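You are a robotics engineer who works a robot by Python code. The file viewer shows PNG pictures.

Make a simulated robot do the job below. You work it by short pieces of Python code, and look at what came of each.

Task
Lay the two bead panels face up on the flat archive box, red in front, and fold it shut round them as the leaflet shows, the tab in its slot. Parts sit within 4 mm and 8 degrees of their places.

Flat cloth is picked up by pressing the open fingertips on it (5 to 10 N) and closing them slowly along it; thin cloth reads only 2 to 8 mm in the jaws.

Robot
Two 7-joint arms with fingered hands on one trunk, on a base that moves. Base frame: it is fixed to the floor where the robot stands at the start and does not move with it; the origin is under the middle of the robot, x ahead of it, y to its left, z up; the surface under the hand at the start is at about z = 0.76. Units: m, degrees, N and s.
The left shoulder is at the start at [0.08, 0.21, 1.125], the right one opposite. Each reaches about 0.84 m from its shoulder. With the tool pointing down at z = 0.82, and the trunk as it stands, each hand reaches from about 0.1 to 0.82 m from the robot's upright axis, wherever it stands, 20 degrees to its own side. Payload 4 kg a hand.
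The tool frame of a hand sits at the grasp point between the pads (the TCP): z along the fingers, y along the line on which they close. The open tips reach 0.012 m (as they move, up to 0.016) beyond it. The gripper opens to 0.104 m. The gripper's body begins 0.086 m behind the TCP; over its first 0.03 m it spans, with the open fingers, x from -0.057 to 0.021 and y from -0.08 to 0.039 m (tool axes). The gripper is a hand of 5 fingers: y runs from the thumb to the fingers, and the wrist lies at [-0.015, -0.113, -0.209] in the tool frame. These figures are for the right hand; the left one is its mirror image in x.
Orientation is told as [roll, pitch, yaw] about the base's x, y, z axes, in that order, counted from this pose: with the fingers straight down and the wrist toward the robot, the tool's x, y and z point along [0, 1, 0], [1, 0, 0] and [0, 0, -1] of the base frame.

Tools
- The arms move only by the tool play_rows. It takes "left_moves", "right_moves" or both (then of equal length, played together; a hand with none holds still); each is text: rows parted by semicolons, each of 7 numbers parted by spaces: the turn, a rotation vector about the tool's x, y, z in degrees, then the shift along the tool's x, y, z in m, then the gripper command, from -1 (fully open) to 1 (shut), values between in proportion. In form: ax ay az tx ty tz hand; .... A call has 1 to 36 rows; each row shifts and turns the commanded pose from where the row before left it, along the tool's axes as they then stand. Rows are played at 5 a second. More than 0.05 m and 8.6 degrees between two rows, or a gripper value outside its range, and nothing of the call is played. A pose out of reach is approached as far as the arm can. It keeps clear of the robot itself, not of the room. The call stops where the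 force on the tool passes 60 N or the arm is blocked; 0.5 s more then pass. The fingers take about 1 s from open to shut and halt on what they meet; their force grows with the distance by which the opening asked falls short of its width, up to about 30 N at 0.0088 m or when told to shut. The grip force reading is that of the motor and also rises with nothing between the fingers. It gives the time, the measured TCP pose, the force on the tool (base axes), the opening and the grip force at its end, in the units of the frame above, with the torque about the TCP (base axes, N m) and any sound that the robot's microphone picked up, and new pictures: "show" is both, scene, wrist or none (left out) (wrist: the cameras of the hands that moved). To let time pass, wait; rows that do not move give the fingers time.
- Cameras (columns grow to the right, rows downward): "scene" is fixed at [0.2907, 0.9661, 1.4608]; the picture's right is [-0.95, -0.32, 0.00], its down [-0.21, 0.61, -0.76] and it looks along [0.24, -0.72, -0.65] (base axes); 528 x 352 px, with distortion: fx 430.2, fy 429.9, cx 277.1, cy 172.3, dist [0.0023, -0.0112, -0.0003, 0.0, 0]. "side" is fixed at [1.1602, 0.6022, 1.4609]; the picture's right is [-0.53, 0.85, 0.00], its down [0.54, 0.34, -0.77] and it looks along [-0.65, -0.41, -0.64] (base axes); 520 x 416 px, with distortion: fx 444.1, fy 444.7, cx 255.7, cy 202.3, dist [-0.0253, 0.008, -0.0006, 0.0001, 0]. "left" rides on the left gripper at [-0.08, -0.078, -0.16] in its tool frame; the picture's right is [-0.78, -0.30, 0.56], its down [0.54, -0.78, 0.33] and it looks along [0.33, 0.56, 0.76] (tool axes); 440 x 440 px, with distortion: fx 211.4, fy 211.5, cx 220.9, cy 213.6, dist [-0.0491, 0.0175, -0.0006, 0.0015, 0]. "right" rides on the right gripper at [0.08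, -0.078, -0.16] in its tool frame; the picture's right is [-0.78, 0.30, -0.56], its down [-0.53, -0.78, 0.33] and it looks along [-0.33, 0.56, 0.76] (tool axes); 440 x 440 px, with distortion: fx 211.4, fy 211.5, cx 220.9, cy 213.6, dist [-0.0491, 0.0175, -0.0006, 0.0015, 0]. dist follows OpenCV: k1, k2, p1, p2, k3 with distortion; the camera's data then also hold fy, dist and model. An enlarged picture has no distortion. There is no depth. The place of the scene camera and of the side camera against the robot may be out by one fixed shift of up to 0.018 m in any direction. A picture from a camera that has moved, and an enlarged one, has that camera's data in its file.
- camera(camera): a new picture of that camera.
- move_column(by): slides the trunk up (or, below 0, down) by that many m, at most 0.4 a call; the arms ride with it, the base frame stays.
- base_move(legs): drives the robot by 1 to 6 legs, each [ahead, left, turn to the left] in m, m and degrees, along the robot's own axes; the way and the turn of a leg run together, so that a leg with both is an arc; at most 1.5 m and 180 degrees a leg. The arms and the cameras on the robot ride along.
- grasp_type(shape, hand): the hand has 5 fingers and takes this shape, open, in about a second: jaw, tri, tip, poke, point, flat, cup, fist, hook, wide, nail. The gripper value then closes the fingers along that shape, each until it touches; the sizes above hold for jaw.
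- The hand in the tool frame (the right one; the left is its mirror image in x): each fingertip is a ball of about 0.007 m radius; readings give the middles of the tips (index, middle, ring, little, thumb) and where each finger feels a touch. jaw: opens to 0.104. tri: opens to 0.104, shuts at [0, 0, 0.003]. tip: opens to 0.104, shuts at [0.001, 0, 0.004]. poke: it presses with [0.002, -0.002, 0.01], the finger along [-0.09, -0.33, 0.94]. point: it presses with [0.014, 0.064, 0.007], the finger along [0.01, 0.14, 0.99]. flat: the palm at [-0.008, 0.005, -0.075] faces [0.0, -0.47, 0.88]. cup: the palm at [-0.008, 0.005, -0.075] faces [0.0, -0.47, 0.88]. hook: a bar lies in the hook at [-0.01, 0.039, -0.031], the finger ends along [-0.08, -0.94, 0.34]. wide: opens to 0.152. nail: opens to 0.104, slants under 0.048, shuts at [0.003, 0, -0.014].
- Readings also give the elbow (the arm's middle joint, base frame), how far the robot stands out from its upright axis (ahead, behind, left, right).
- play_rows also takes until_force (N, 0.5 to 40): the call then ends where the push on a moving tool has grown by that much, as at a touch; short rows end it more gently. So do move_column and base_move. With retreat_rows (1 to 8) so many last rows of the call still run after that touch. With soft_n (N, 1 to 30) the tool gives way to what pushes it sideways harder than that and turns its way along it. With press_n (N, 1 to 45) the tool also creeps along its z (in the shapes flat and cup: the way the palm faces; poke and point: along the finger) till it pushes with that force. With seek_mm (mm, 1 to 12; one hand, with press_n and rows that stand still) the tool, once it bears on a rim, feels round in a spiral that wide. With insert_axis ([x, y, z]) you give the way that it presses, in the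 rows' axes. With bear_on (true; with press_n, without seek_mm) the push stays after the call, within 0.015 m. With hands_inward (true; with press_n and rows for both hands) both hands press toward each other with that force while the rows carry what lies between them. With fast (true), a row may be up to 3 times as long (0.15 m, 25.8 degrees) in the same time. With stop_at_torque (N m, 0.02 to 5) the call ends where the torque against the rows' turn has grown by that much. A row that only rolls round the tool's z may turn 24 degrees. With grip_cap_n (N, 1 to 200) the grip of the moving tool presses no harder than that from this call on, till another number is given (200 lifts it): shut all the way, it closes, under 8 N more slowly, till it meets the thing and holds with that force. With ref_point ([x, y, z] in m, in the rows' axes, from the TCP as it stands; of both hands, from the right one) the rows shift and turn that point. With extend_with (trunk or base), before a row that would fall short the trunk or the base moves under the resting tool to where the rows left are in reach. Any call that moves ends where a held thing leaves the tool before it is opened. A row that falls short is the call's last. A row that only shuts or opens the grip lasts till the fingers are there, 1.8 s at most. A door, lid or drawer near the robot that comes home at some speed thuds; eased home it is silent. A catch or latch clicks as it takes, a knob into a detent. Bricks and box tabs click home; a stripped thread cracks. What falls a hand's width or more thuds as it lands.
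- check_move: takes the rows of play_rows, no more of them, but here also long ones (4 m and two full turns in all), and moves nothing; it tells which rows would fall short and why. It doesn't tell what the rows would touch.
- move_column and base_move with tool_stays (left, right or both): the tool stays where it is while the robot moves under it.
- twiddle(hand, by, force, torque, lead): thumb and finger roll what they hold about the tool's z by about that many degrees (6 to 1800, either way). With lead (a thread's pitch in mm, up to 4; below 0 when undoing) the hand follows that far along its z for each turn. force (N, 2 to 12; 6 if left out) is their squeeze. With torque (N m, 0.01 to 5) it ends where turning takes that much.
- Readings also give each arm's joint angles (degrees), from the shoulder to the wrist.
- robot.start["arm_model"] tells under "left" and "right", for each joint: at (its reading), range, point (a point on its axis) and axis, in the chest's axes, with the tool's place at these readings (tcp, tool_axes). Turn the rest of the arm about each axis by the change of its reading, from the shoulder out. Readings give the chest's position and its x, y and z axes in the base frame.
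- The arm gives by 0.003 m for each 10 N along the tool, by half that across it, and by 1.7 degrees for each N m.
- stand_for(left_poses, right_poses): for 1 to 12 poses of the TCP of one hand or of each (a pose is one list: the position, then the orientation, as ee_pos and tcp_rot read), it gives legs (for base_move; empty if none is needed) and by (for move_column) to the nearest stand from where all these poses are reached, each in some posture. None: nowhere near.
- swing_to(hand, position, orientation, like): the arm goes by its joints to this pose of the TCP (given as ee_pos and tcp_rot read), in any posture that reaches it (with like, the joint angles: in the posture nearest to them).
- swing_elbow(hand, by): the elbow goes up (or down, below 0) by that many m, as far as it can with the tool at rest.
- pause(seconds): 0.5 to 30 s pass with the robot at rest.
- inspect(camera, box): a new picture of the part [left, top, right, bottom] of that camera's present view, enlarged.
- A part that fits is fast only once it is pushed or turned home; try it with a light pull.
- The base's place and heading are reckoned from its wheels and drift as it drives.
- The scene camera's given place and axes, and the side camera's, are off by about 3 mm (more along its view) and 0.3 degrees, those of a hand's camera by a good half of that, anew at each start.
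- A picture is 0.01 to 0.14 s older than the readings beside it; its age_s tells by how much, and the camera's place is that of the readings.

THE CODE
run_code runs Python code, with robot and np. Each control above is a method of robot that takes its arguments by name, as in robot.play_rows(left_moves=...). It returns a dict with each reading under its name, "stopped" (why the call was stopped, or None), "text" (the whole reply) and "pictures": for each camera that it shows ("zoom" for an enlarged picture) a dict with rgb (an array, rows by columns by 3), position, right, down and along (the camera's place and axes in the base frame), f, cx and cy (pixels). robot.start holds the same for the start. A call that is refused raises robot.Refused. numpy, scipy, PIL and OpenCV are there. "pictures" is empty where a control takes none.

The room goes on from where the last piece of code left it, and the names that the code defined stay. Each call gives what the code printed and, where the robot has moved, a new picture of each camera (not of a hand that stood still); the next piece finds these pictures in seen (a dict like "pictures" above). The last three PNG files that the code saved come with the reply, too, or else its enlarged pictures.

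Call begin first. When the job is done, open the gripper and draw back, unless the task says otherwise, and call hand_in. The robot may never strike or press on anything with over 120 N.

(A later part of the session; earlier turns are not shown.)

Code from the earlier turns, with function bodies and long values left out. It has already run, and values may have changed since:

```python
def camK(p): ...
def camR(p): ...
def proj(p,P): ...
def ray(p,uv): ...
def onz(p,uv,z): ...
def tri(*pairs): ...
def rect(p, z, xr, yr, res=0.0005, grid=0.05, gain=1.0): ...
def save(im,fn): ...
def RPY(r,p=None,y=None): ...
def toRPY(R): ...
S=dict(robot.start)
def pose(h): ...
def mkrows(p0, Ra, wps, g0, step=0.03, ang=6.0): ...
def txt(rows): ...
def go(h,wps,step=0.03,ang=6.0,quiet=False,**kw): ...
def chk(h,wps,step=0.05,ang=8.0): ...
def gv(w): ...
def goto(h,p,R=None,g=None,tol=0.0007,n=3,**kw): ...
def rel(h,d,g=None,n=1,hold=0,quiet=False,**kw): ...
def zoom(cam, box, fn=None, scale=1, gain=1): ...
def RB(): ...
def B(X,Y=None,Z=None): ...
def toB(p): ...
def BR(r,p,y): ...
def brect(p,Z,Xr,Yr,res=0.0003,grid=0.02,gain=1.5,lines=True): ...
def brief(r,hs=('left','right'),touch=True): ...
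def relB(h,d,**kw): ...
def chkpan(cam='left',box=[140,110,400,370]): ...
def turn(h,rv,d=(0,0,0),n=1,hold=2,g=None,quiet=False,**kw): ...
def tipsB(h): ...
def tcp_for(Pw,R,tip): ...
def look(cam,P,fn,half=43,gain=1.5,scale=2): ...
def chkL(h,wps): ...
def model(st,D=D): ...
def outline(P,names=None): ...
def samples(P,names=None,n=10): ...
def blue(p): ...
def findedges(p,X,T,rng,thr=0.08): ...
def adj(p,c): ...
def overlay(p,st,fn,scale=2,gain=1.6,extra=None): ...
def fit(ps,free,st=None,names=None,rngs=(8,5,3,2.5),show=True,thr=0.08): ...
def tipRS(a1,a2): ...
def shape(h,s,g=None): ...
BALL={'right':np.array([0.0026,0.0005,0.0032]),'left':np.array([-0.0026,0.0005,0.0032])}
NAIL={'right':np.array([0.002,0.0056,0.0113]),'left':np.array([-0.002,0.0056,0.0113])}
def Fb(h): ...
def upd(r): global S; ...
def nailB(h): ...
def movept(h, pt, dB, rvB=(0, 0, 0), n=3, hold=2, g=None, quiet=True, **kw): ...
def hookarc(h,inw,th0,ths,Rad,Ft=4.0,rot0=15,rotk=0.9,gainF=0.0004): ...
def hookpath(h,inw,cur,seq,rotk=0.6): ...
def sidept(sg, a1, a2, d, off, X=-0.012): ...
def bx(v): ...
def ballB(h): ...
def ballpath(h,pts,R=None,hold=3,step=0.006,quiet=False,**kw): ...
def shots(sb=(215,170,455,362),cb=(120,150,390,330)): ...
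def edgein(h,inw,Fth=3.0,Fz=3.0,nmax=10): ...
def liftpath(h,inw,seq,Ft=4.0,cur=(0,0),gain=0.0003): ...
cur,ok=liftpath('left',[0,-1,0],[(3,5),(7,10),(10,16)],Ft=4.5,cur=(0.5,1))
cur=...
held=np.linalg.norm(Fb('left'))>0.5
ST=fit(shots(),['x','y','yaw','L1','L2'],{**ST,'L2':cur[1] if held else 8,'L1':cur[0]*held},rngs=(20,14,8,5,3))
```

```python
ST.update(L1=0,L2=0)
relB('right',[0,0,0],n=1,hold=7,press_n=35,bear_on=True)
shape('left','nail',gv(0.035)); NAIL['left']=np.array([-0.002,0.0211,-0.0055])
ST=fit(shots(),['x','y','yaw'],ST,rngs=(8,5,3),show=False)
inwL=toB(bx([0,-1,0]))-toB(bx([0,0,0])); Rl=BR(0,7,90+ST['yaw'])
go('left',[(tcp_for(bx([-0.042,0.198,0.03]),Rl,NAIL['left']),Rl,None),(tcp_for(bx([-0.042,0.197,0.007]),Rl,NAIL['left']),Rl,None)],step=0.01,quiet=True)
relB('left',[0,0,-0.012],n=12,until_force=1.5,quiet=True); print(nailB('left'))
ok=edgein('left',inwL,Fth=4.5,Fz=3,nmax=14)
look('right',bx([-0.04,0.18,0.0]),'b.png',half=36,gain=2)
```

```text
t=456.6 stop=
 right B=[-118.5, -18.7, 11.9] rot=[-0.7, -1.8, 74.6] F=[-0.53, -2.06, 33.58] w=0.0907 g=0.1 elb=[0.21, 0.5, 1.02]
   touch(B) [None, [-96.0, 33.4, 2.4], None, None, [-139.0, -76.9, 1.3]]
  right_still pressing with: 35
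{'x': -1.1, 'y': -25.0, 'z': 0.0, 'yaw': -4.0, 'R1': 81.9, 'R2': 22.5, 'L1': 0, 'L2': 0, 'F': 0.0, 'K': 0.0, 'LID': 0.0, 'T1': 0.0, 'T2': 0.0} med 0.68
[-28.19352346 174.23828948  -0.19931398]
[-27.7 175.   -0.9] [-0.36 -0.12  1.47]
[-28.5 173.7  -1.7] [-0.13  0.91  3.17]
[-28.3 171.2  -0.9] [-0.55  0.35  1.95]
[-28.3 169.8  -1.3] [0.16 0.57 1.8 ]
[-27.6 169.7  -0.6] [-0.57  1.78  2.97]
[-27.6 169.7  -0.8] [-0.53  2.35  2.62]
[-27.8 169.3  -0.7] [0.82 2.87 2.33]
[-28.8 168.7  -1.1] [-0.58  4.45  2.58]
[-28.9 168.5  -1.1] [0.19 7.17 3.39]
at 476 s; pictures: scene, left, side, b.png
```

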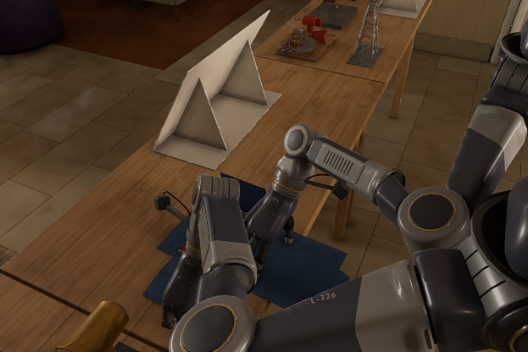

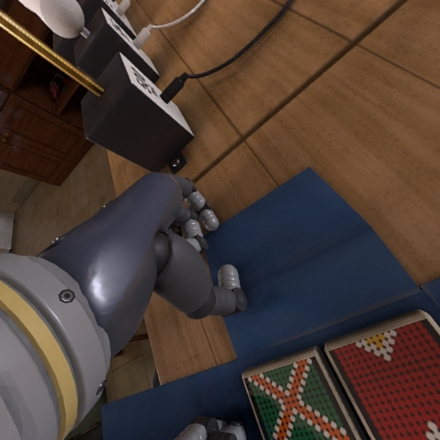

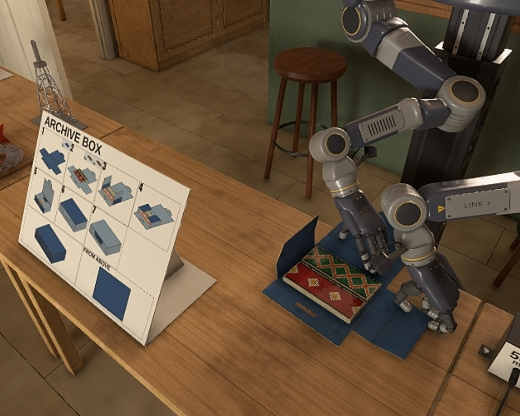

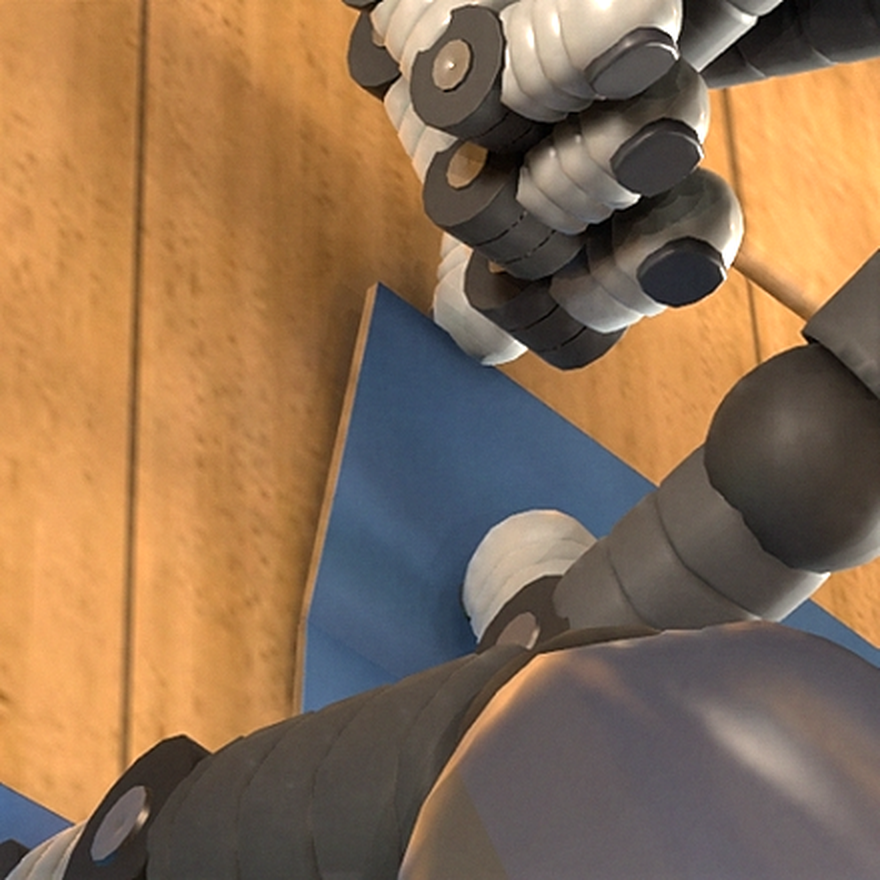

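```python
relB('left',[0,-0.0003,0.003],n=2,hold=2,quiet=True); print(nailB('left'),Fb('left'))
def hookarc(h,inw,th0,ths,Rad,Ft=4.0,rot0=15,rotk=0.9,gainF=0.0003,Fmax=16):
    inw=np.array(inw,float); ax=np.cross([0,0,1.],inw); up=np.array([0,0,1.]); th=th0
    for t1 in ths:
        a0,a1=np.radians(th),np.radians(t1); F=Fb(h)
        rad=-inw*np.cos(a0)+up*np.sin(a0); Fr=F@rad
        d=Rad*((-inw*np.cos(a1)+up*np.sin(a1))-rad)-rad*np.clip((Ft-Fr)*gainF,-0.001,0.0015)-ax*np.clip(-(F@ax)*0.0002,-0.0006,0.0006)
        rot=rotk*(max(t1,rot0)-max(th,rot0))
        r=movept(h,NAIL[h],d,ax*rot,n=max(2,int(abs(rot)/3)+1),hold=2); th=t1
        F=Fb(h); rad=-inw*np.cos(a1)+up*np.sin(a1); tan=inw*np.sin(a1)+up*np.cos(a1)
        print(t1,nailB(h).round(1),'Fr %.2f Ft %.2f Fx %.2f'%(F@rad,-F@tan,F@ax),toRPY(RB().T@pose(h)[1]).round(1))
        if r['stopped'] or np.linalg.norm(F)<0.9 or np.linalg.norm(F)>Fmax: return th,False
    return th,True
th,ok=hookarc('left',inwL,3,[10,17,24,31,37,43],0.061,Ft=8,rotk=0)
if ok: upd(robot.pause(seconds=3)); print(Fb('left')); ok=np.linalg.norm(Fb('left'))>0.9
ST=fit(shots(),['x','y','yaw','L1','L2'],{**ST,'L2':th-5 if ok else 4,'L1':3*ok},rngs=(20,14,8,5,3))
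```

```text
[-2.86321542e+01  1.66678575e+02 -1.58164463e-01] [0.69745944 7.87472224 0.43      ]
10 [-28.5 167.3   5.8] Fr 9.53 Ft 0.95 Fx -0.80 [-0.1  6.6 86.4]
17 [-27.8 165.5  15.5] Fr 10.51 Ft 1.48 Fx 0.37 [-0.1  6.5 86.4]
24 [-29.9 164.9  22.9] Fr 8.69 Ft 1.44 Fx -1.09 [-0.1  6.6 86.4]
31 [-29.7 160.1  28. ] Fr 8.18 Ft 1.70 Fx 0.33 [-0.1  6.5 86.2]
37 [-29.6 154.   35.4] Fr 6.63 Ft 1.09 Fx -0.15 [-0.1  6.6 86.2]
43 [-30.1 149.7  40.4] Fr 4.78 Ft 1.32 Fx 0.18 [-0.1  6.6 86.2]
[0.58123036 3.78061784 2.35      ]
{'x': -1.1, 'y': -25.1, 'z': 0.0, 'yaw': -4.0, 'R1': 81.9, 'R2': 22.5, 'L1': -0.8, 'L2': 47.7, 'F': 0.0, 'K': 0.0, 'LID': 0.0, 'T1': 0.0, 'T2': 0.0} med 0.66
at 487 s; pictures: scene, left, side, a.png, b.png
```

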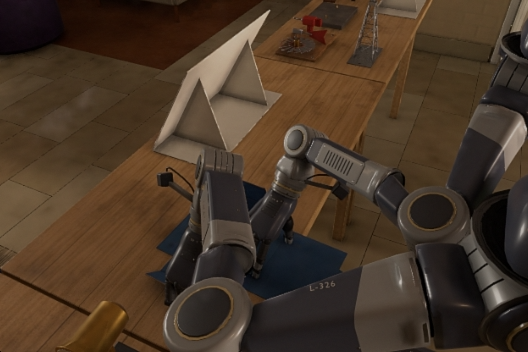

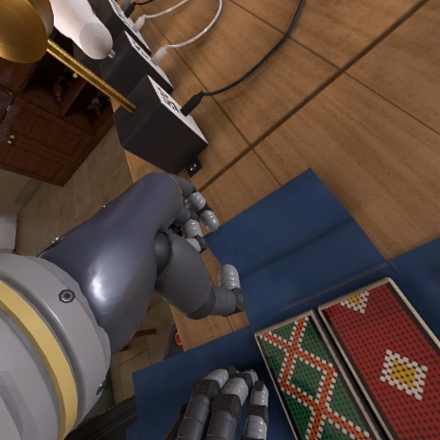

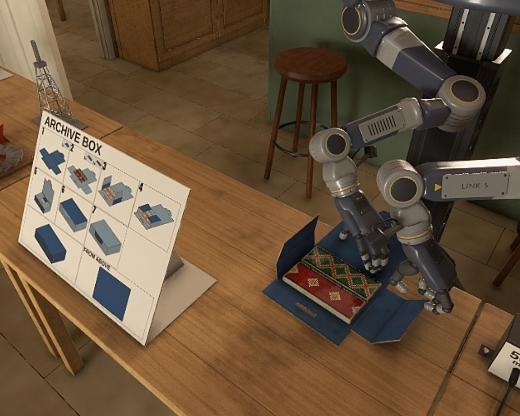

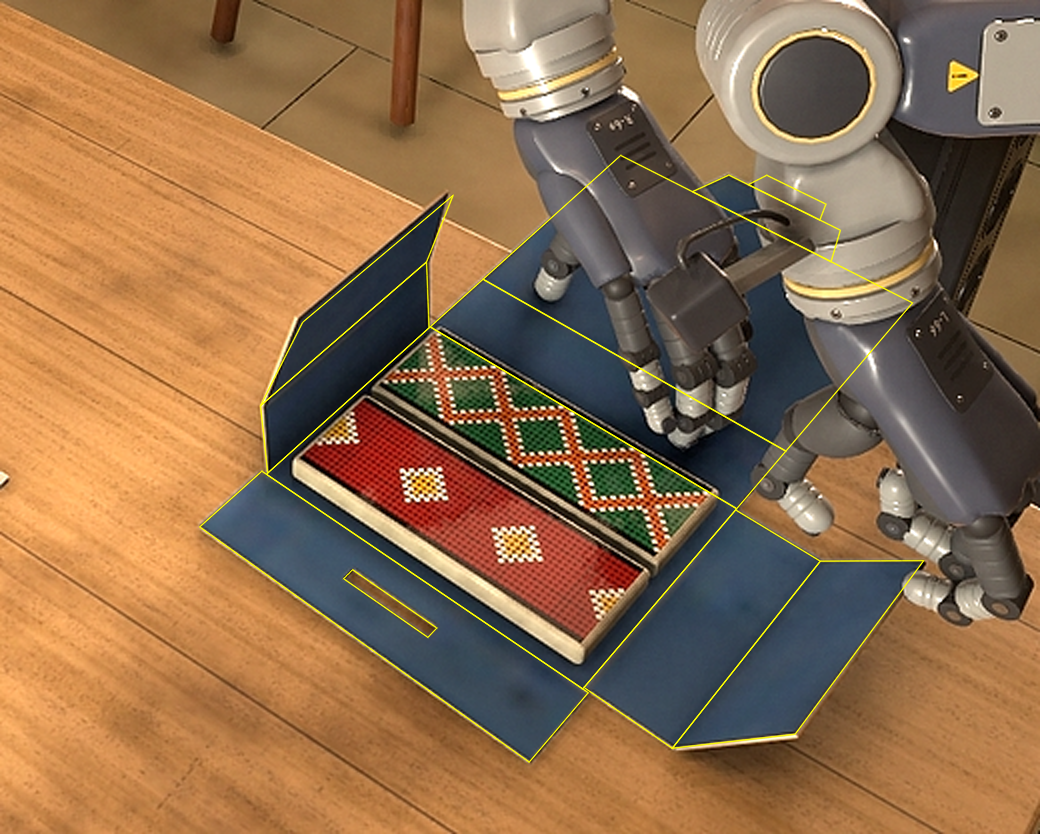

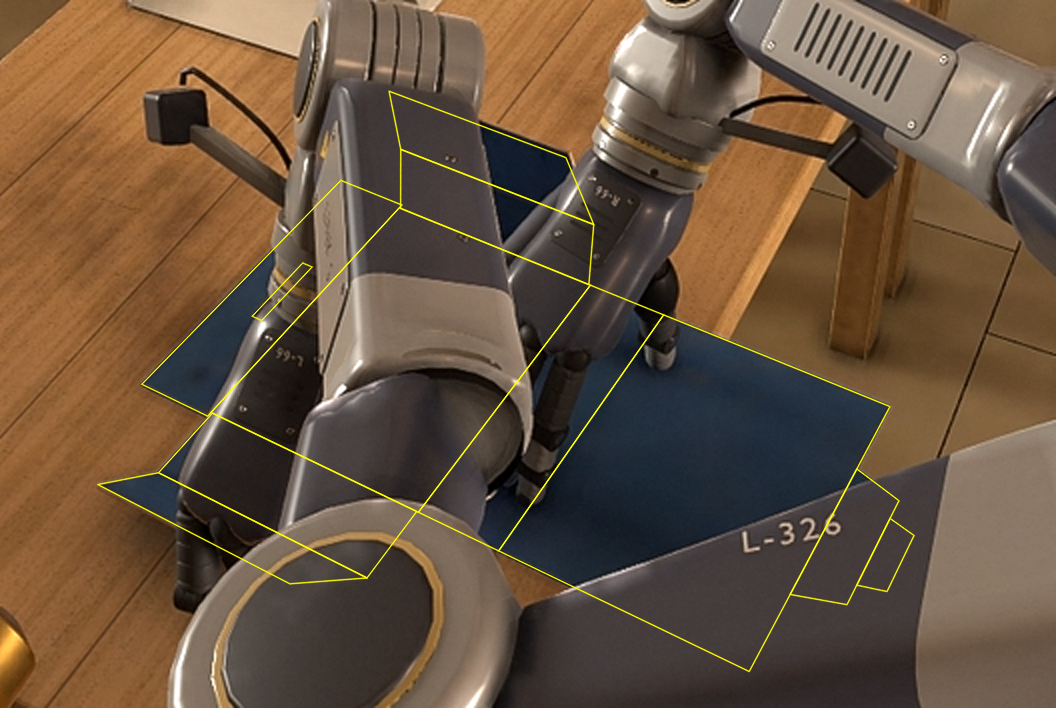

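```python
th,ok=hookarc('left',inwL,45,[52],0.061,Ft=4.5,rotk=0)
upd(robot.pause(seconds=4))
relB('left',[0,0.02,-0.012],n=5,quiet=True); relB('left',[0,0.025,0.0],n=4,quiet=True)
relB('right',[0,0,0],n=1,hold=7,press_n=12,bear_on=True)
relB('left',[0,0,0.04],n=3,quiet=True)
shape('left','poke',1); NAIL['left']=np.array([-0.002,0.0032,0.011])
ST=fit(shots(),['x','y','yaw','L1','L2'],{**ST,'L2':27,'L1':0},rngs=(20,14,8,5,3))
```

```text
52 [-31.4 143.6  45.1] Fr 3.91 Ft 1.12 Fx 0.89 [-0.1  6.7 86.1]
t=497.2 stop=
 right B=[-120.3, -19.3, 11.2] rot=[-0.3, -1.2, 75.0] F=[-0.42, 0.27, 14.95] w=0.0919 g=0.0 elb=[0.21, 0.5, 1.02]
   touch(B) [None, [-97.7, 34.0, 1.0], None, None, [-137.5, -76.6, 0.6]]
  right_still pressing with: 12
{'x': -1.1, 'y': -25.1, 'z': 0.0, 'yaw': -4.0, 'R1': 81.9, 'R2': 22.5, 'L1': 0.9, 'L2': 36.4, 'F': 0.0, 'K': 0.0, 'LID': 0.0, 'T1': 0.0, 'T2': 0.0} med 0.63
at 501 s; pictures: scene, left, side, a.png, b.png
```

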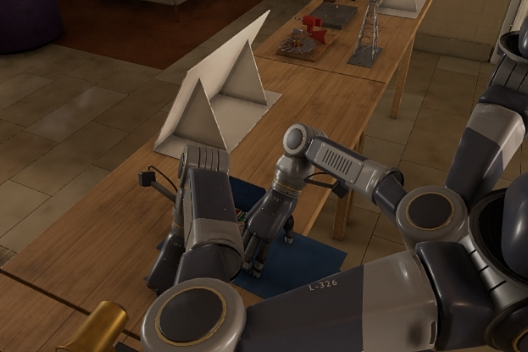

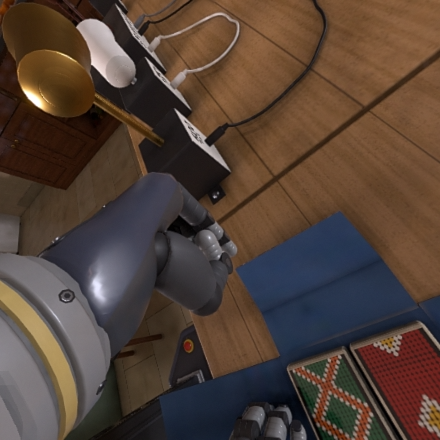

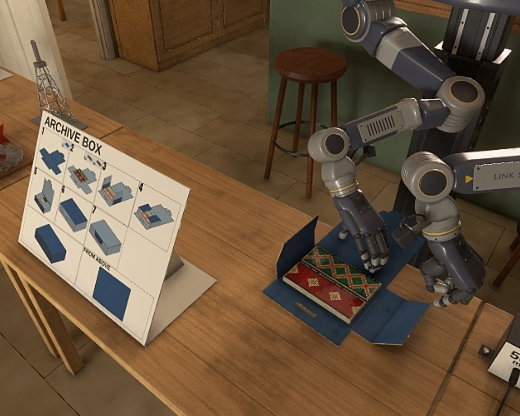

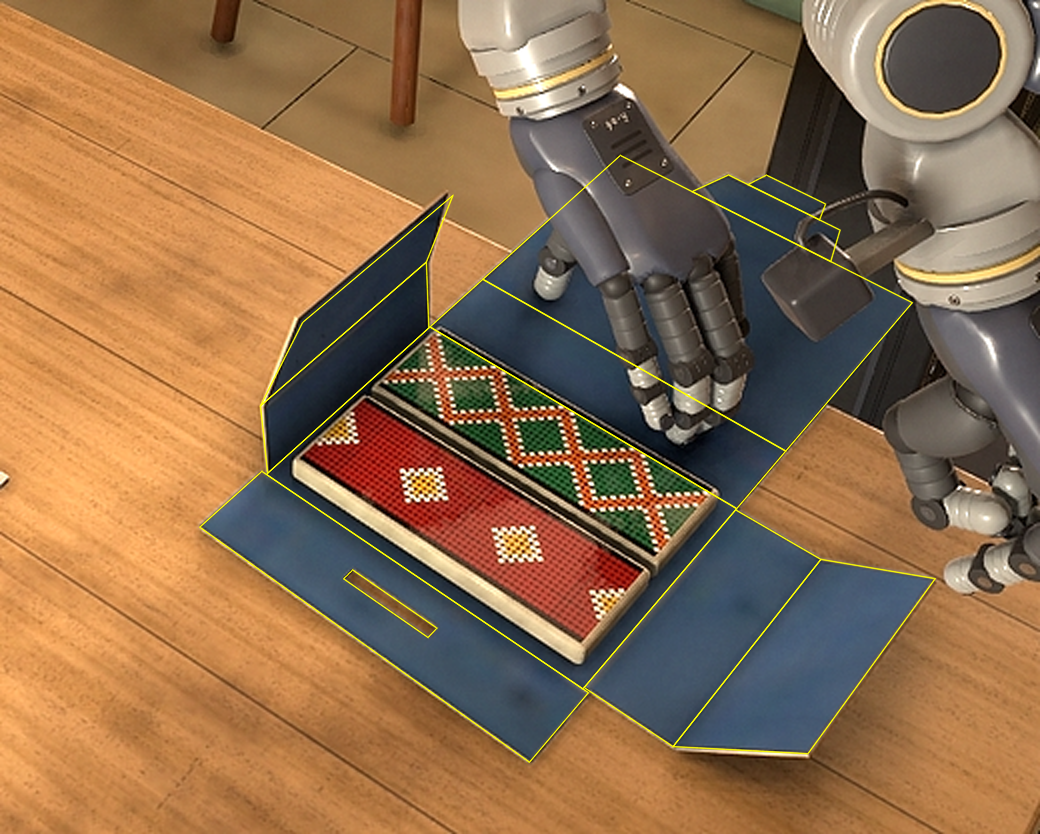

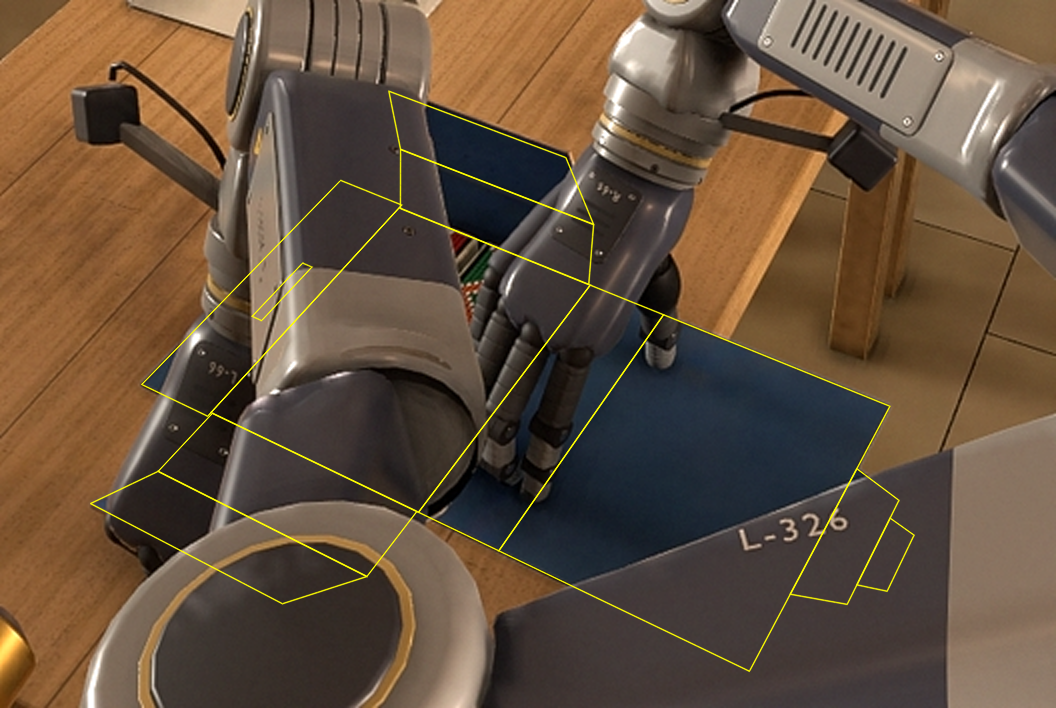

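```python
relB('right',[0,0,0.012],n=3,quiet=True)
go('right',[(bx([-0.130,-0.008,0.024]),BR(0,-1,88),gv(0.09))],step=0.005,quiet=True)
relB('right',[0,0,-0.014],n=7,until_force=2,quiet=True)
relB('right',[0,0,0],n=1,hold=7,press_n=8,bear_on=True)
Rl=BR(0,30,86)
ballpath('left',[bx([0.0,0.205,0.07]),bx([0.0,0.200,0.026]),sidept(1,0,36,0.051,0.0105,0.0)],Rl,step=0.008)
ballpath('left',[sidept(1,a1,a2,0.051,0.0085,0.0) for a1,a2 in((8,38),(16,40),(26,41),(36,42),(46,42))],Rl)
ST=fit(shots(),['x','y','yaw','L1','L2'],{**ST,'L2':41,'L1':46},rngs=(20,14,8,5,3))
```

```text
t=507.2 stop=
 right B=[-129.6, -25.8, 13.7] rot=[0.1, -0.6, 87.5] F=[-0.37, -0.52, 7.65] w=0.0902 g=5.1 elb=[0.22, 0.49, 1.01]
   touch(B) [[-136.9, 23.9, 2.4], [-119.2, 24.4, 2.3], None, None, [-133.7, -77.1, 1.7]]
  right_still pressing with: 8
t=510.9 stop=
 left B=[8.2, 155.9, 24.2] rot=[-0.1, 30.2, 85.9] F=[-0.05, -0.15, -0.01] w=0.0001 g=0.0 elb=[0.39, 0.82, 1.04]
  right_still pressing with: 8
   ball [ 10.6 155.6  21.6]
t=515.7 stop=
 left B=[6.4, 103.6, 86.6] rot=[0.2, 29.8, 85.9] F=[0.18, 0.7, -0.24] w=0.0001 g=0.0 elb=[0.41, 0.79, 1.07]
   touch(B) [[8.3, 98.4, 82.0], None, None, None, None]
  right_still pressing with: 8
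   ball [  8.8 104.2  81.5]
{'x': -1.2, 'y': -25.2, 'z': 0.0, 'yaw': -4.1, 'R1': 81.9, 'R2': 22.5, 'L1': 30.9, 'L2': 61.5, 'F': 0.0, 'K': 0.0, 'LID': 0.0, 'T1': 0.0, 'T2': 0.0} med 0.64
at 516 s; pictures: scene, right, left, side, a.png, b.png
```

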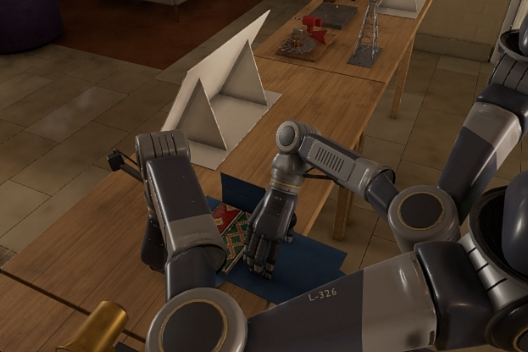

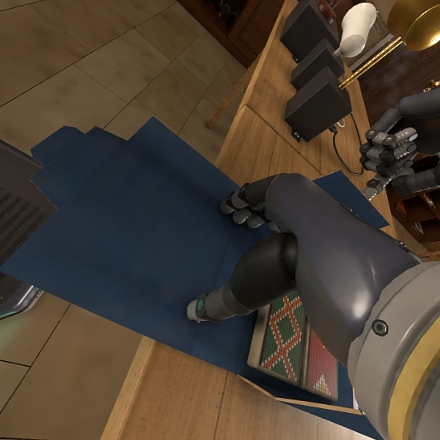

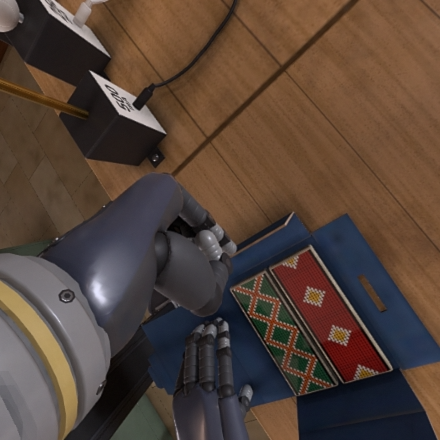

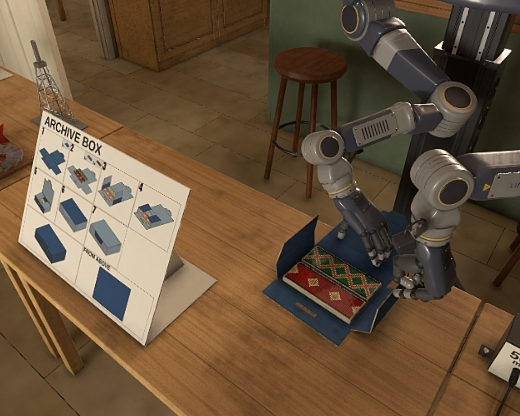

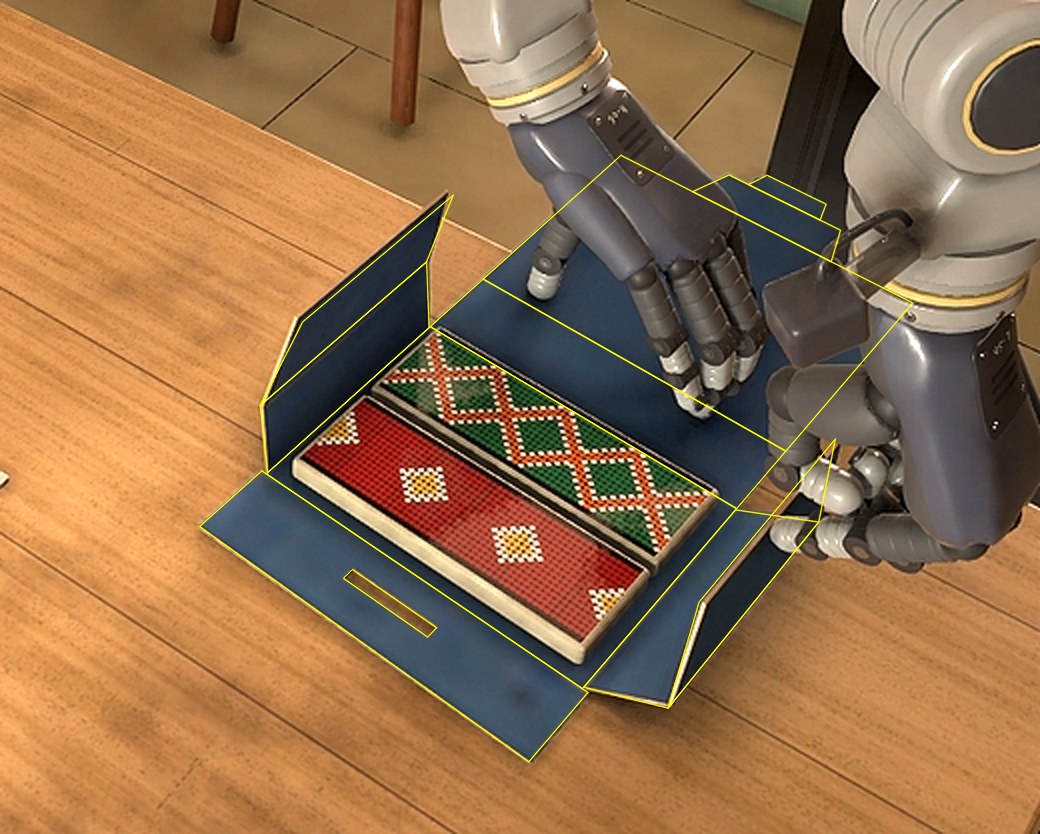

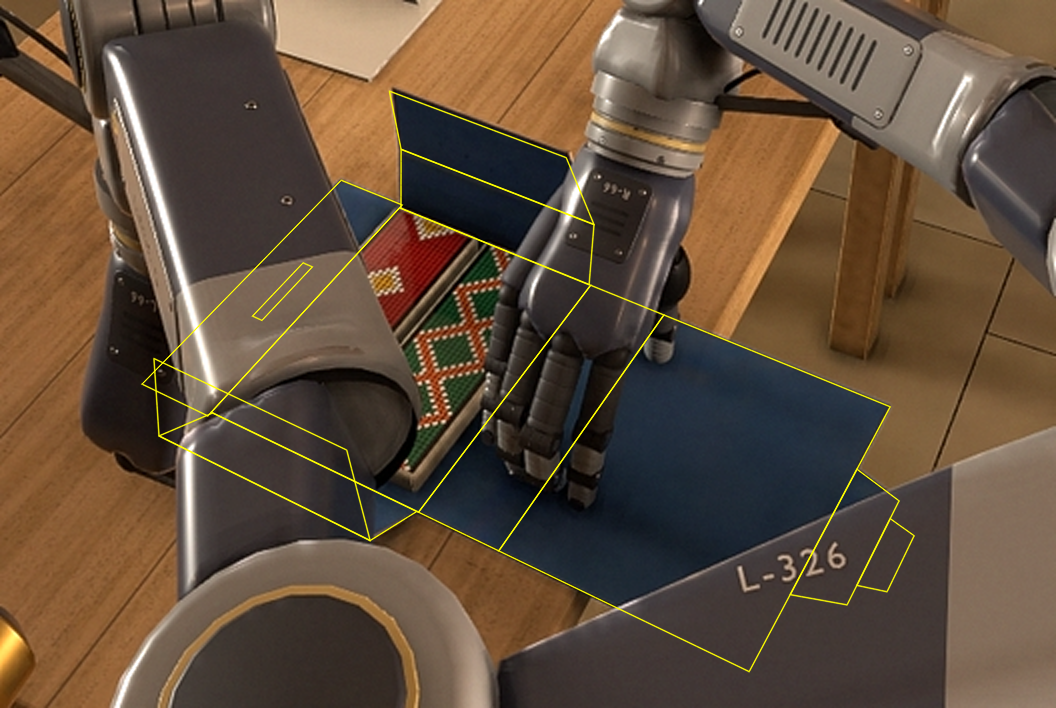

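```python
ballpath('left',[sidept(1,a1,a2,0.051,0.0085,0.0) for a1,a2 in((24,55),(14,48),(4,42))]+[sidept(1,4,42,0.051,0.022,0.0)],Rl,quiet=True)
ST=fit(shots(),['x','y','yaw','L1','L2'],{**ST,'L2':42,'L1':6},rngs=(24,14,8,5,3))
```

```text
{'x': -0.9, 'y': -25.2, 'z': 0.0, 'yaw': -4.0, 'R1': 81.9, 'R2': 22.5, 'L1': 15.5, 'L2': 40.6, 'F': 0.0, 'K': 0.0, 'LID': 0.0, 'T1': 0.0, 'T2': 0.0} med 0.65
at 520 s; pictures: scene, left, side, a.png, b.png
```

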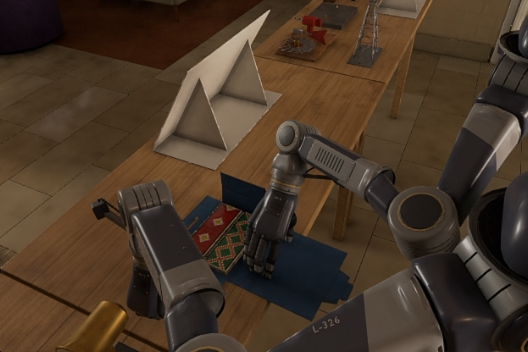

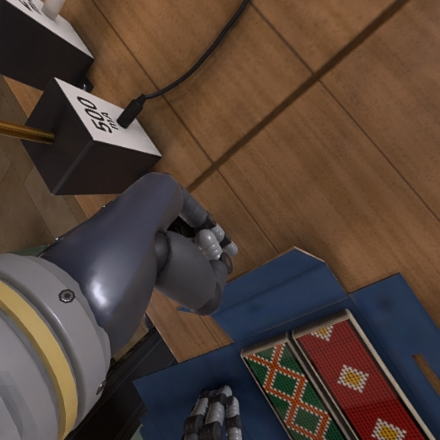

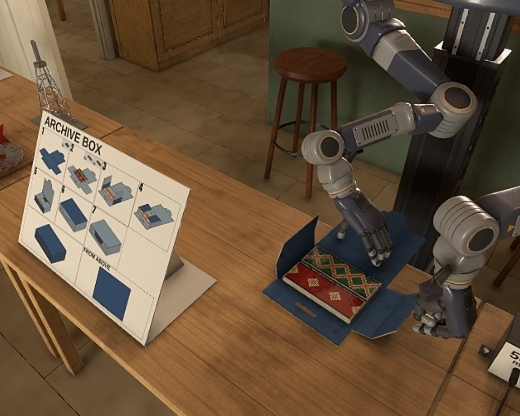

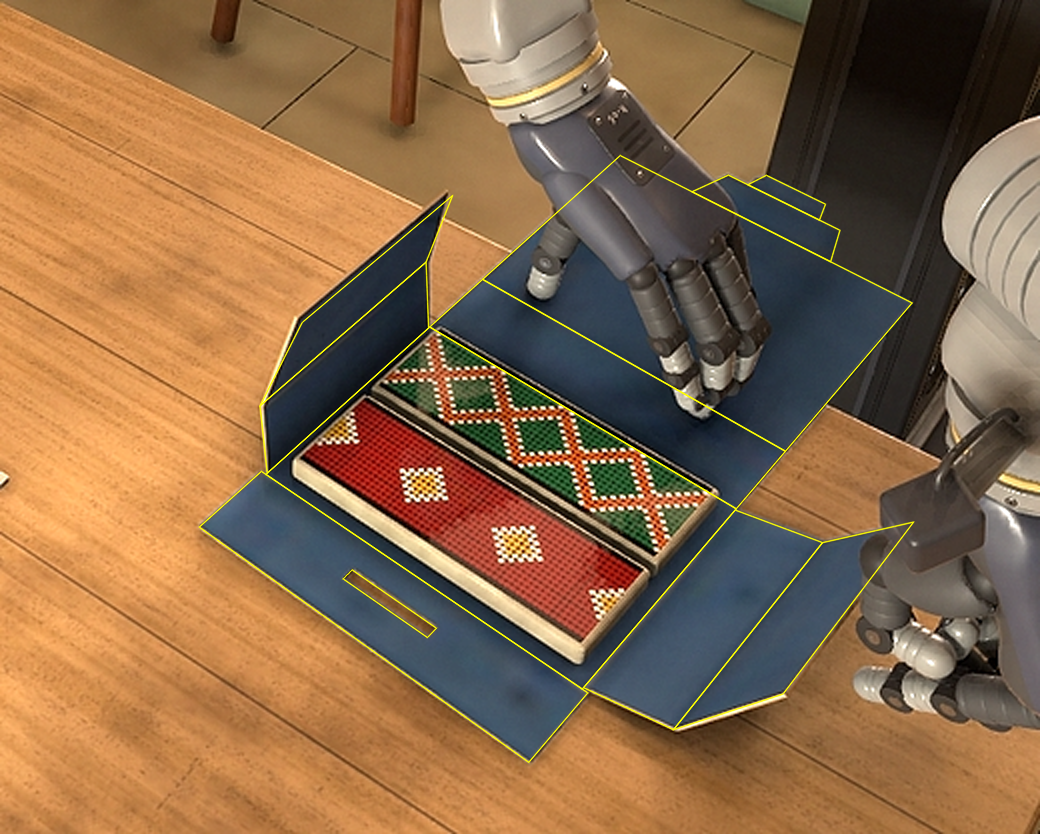

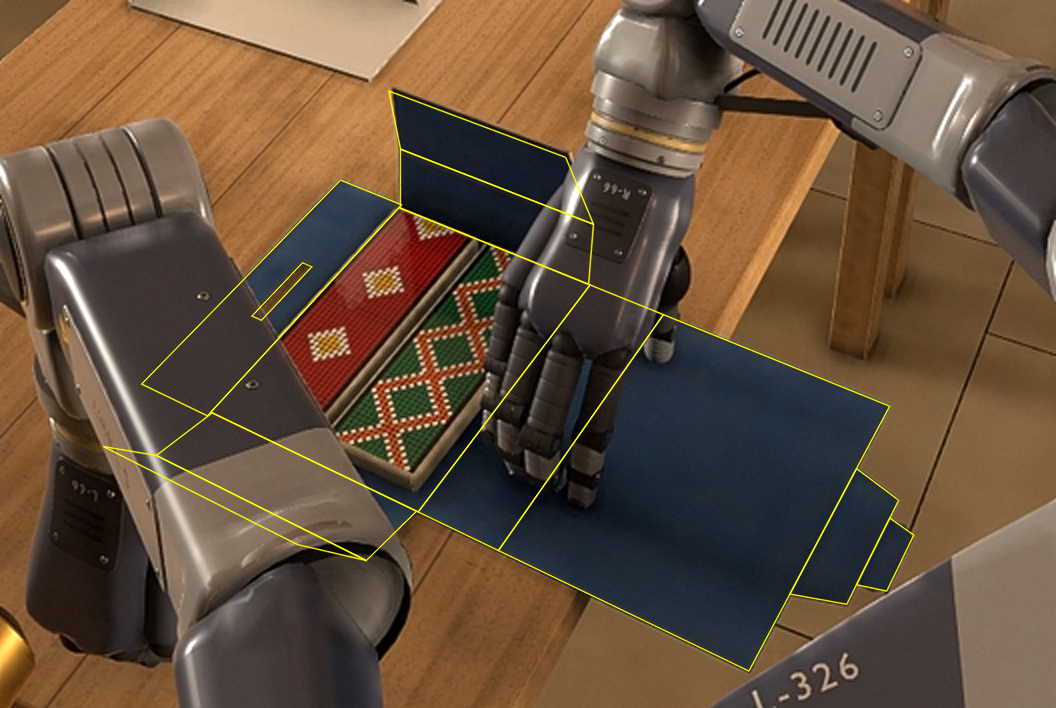

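```python
print(ballB('left'))
Rl=BR(0,45,86)
go('left',[(tcp_for(sidept(1,20,45,0.025,0.011,0.0),BR(0,37,86),BALL['left']),BR(0,37,86),None),(tcp_for(sidept(1,28,47,0.014,0.0085,0.0),Rl,BALL['left']),Rl,None)],step=0.005,ang=2)
ballpath('left',[sidept(1,a1,45,0.012,0.0085,0.0) for a1 in(38,48,58)],Rl)
ST=fit(shots(),['x','y','yaw','L1','L2'],{**ST,'L2':45,'L1':58},rngs=(24,14,8,5,3))
```

```text
[ 11.73060066 154.50844961  27.22302389]
t=522.8 stop=
 left B=[5.7, 116.6, 33.9] rot=[-0.1, 45.4, 85.9] F=[0.16, 1.32, 0.1] w=0.0001 g=0.1 elb=[0.38, 0.82, 1.02]
   touch(B) [None, None, None, None, [7.9, 113.5, 80.2]]
  right_still pressing with: 8
t=524.8 stop=
 left B=[5.6, 93.1, 55.6] rot=[-0.3, 44.7, 85.6] F=[0.35, 1.58, -0.56] w=0.0001 g=0.1 elb=[0.39, 0.81, 1.04]
   touch(B) [[6.8, 84.7, 52.4], None, None, None, None]
  right_still pressing with: 8
   ball [ 7.4 90.8 53.2]
{'x': -0.8, 'y': -25.4, 'z': 0.0, 'yaw': -4.1, 'R1': 81.9, 'R2': 22.5, 'L1': 56.5, 'L2': 41.0, 'F': 0.0, 'K': 0.0, 'LID': 0.0, 'T1': 0.0, 'T2': 0.0} med 0.65
at 525 s; pictures: scene, left, side, a.png, b.png
```

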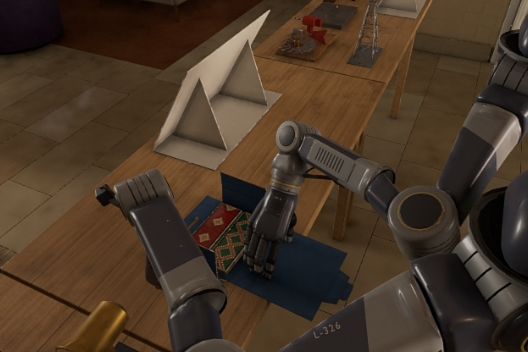

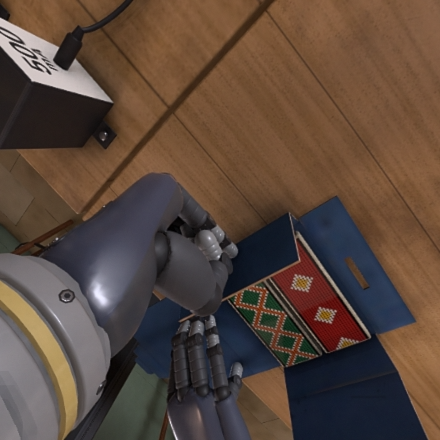

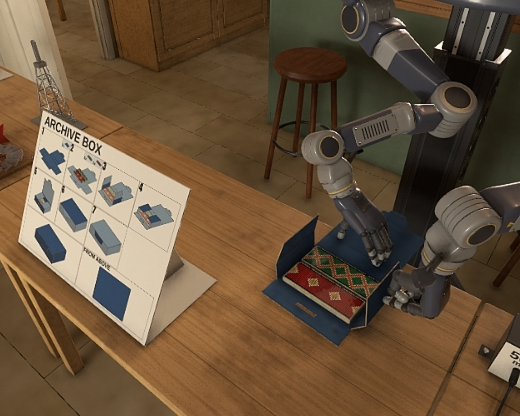

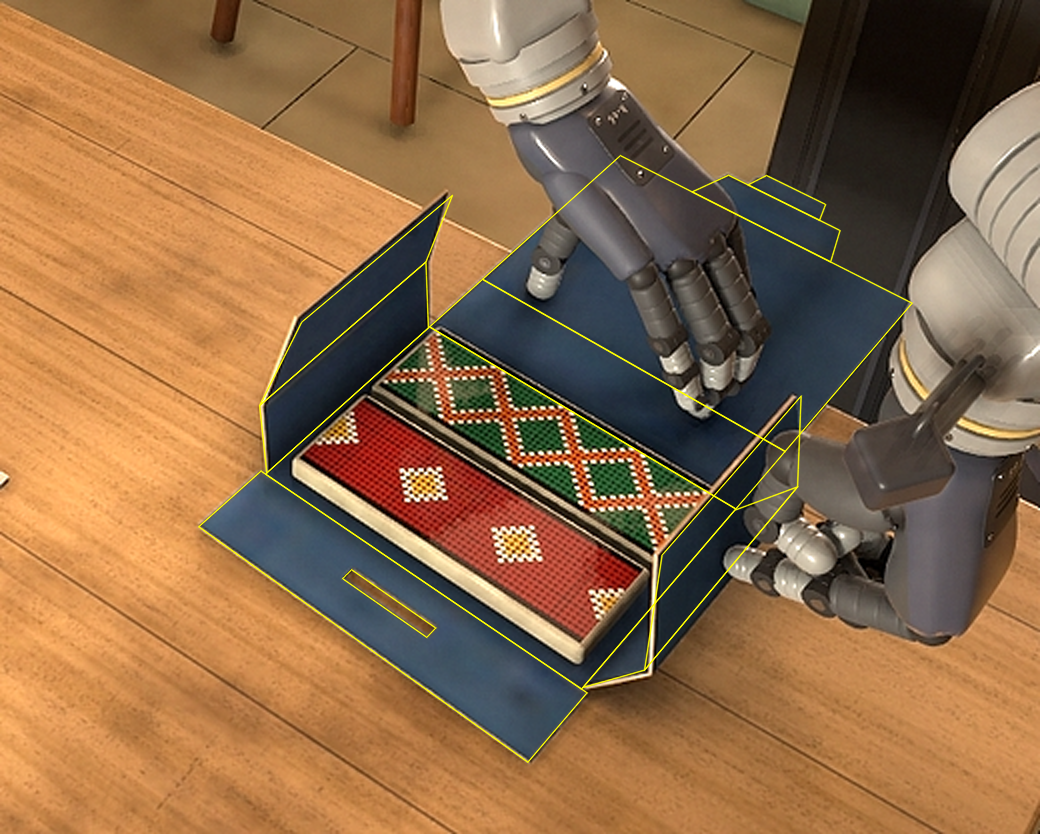

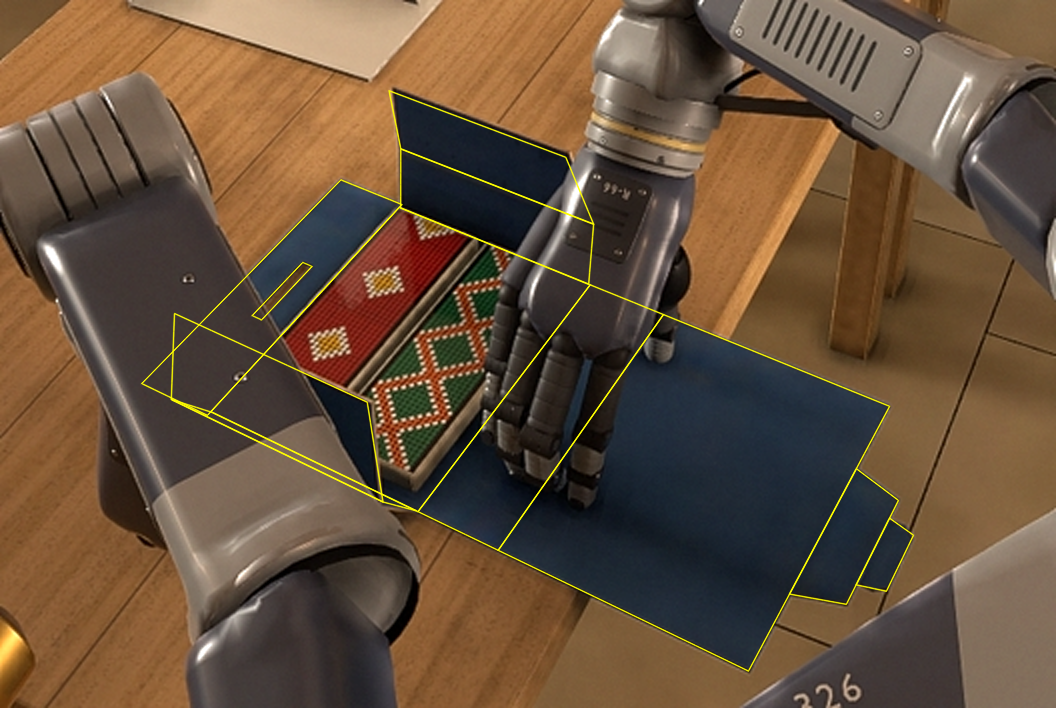

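```python
ballpath('left',[sidept(1,a1,41,0.010,0.009,0.0) for a1 in(68,78,88,98,105,110)],Rl)
ST=fit(shots(),['x','y','yaw','L1','L2'],{**ST,'L2':41,'L1':110},rngs=(24,14,8,5,3))
look('side',bx([0.06,0.07,0.03]),'c.png',half=43)
```

```text
t=527.7 stop=
 left B=[1.2, 44.7, 57.3] rot=[0.4, 45.0, 86.2] F=[-0.2, 0.07, 1.86] w=0.0001 g=0.0 elb=[0.4, 0.78, 1.03]
   touch(B) [[6.0, 40.2, 46.4], None, None, None, None]
  right_still pressing with: 8
   ball [ 2.9 42.4 54.6]
{'x': -0.9, 'y': -25.4, 'z': 0.0, 'yaw': -4.1, 'R1': 81.9, 'R2': 22.5, 'L1': 108.7, 'L2': 47.7, 'F': 0.0, 'K': 0.0, 'LID': 0.0, 'T1': 0.0, 'T2': 0.0} med 0.68
at 528 s; pictures: scene, left, side, a.png, b.png, c.png
```

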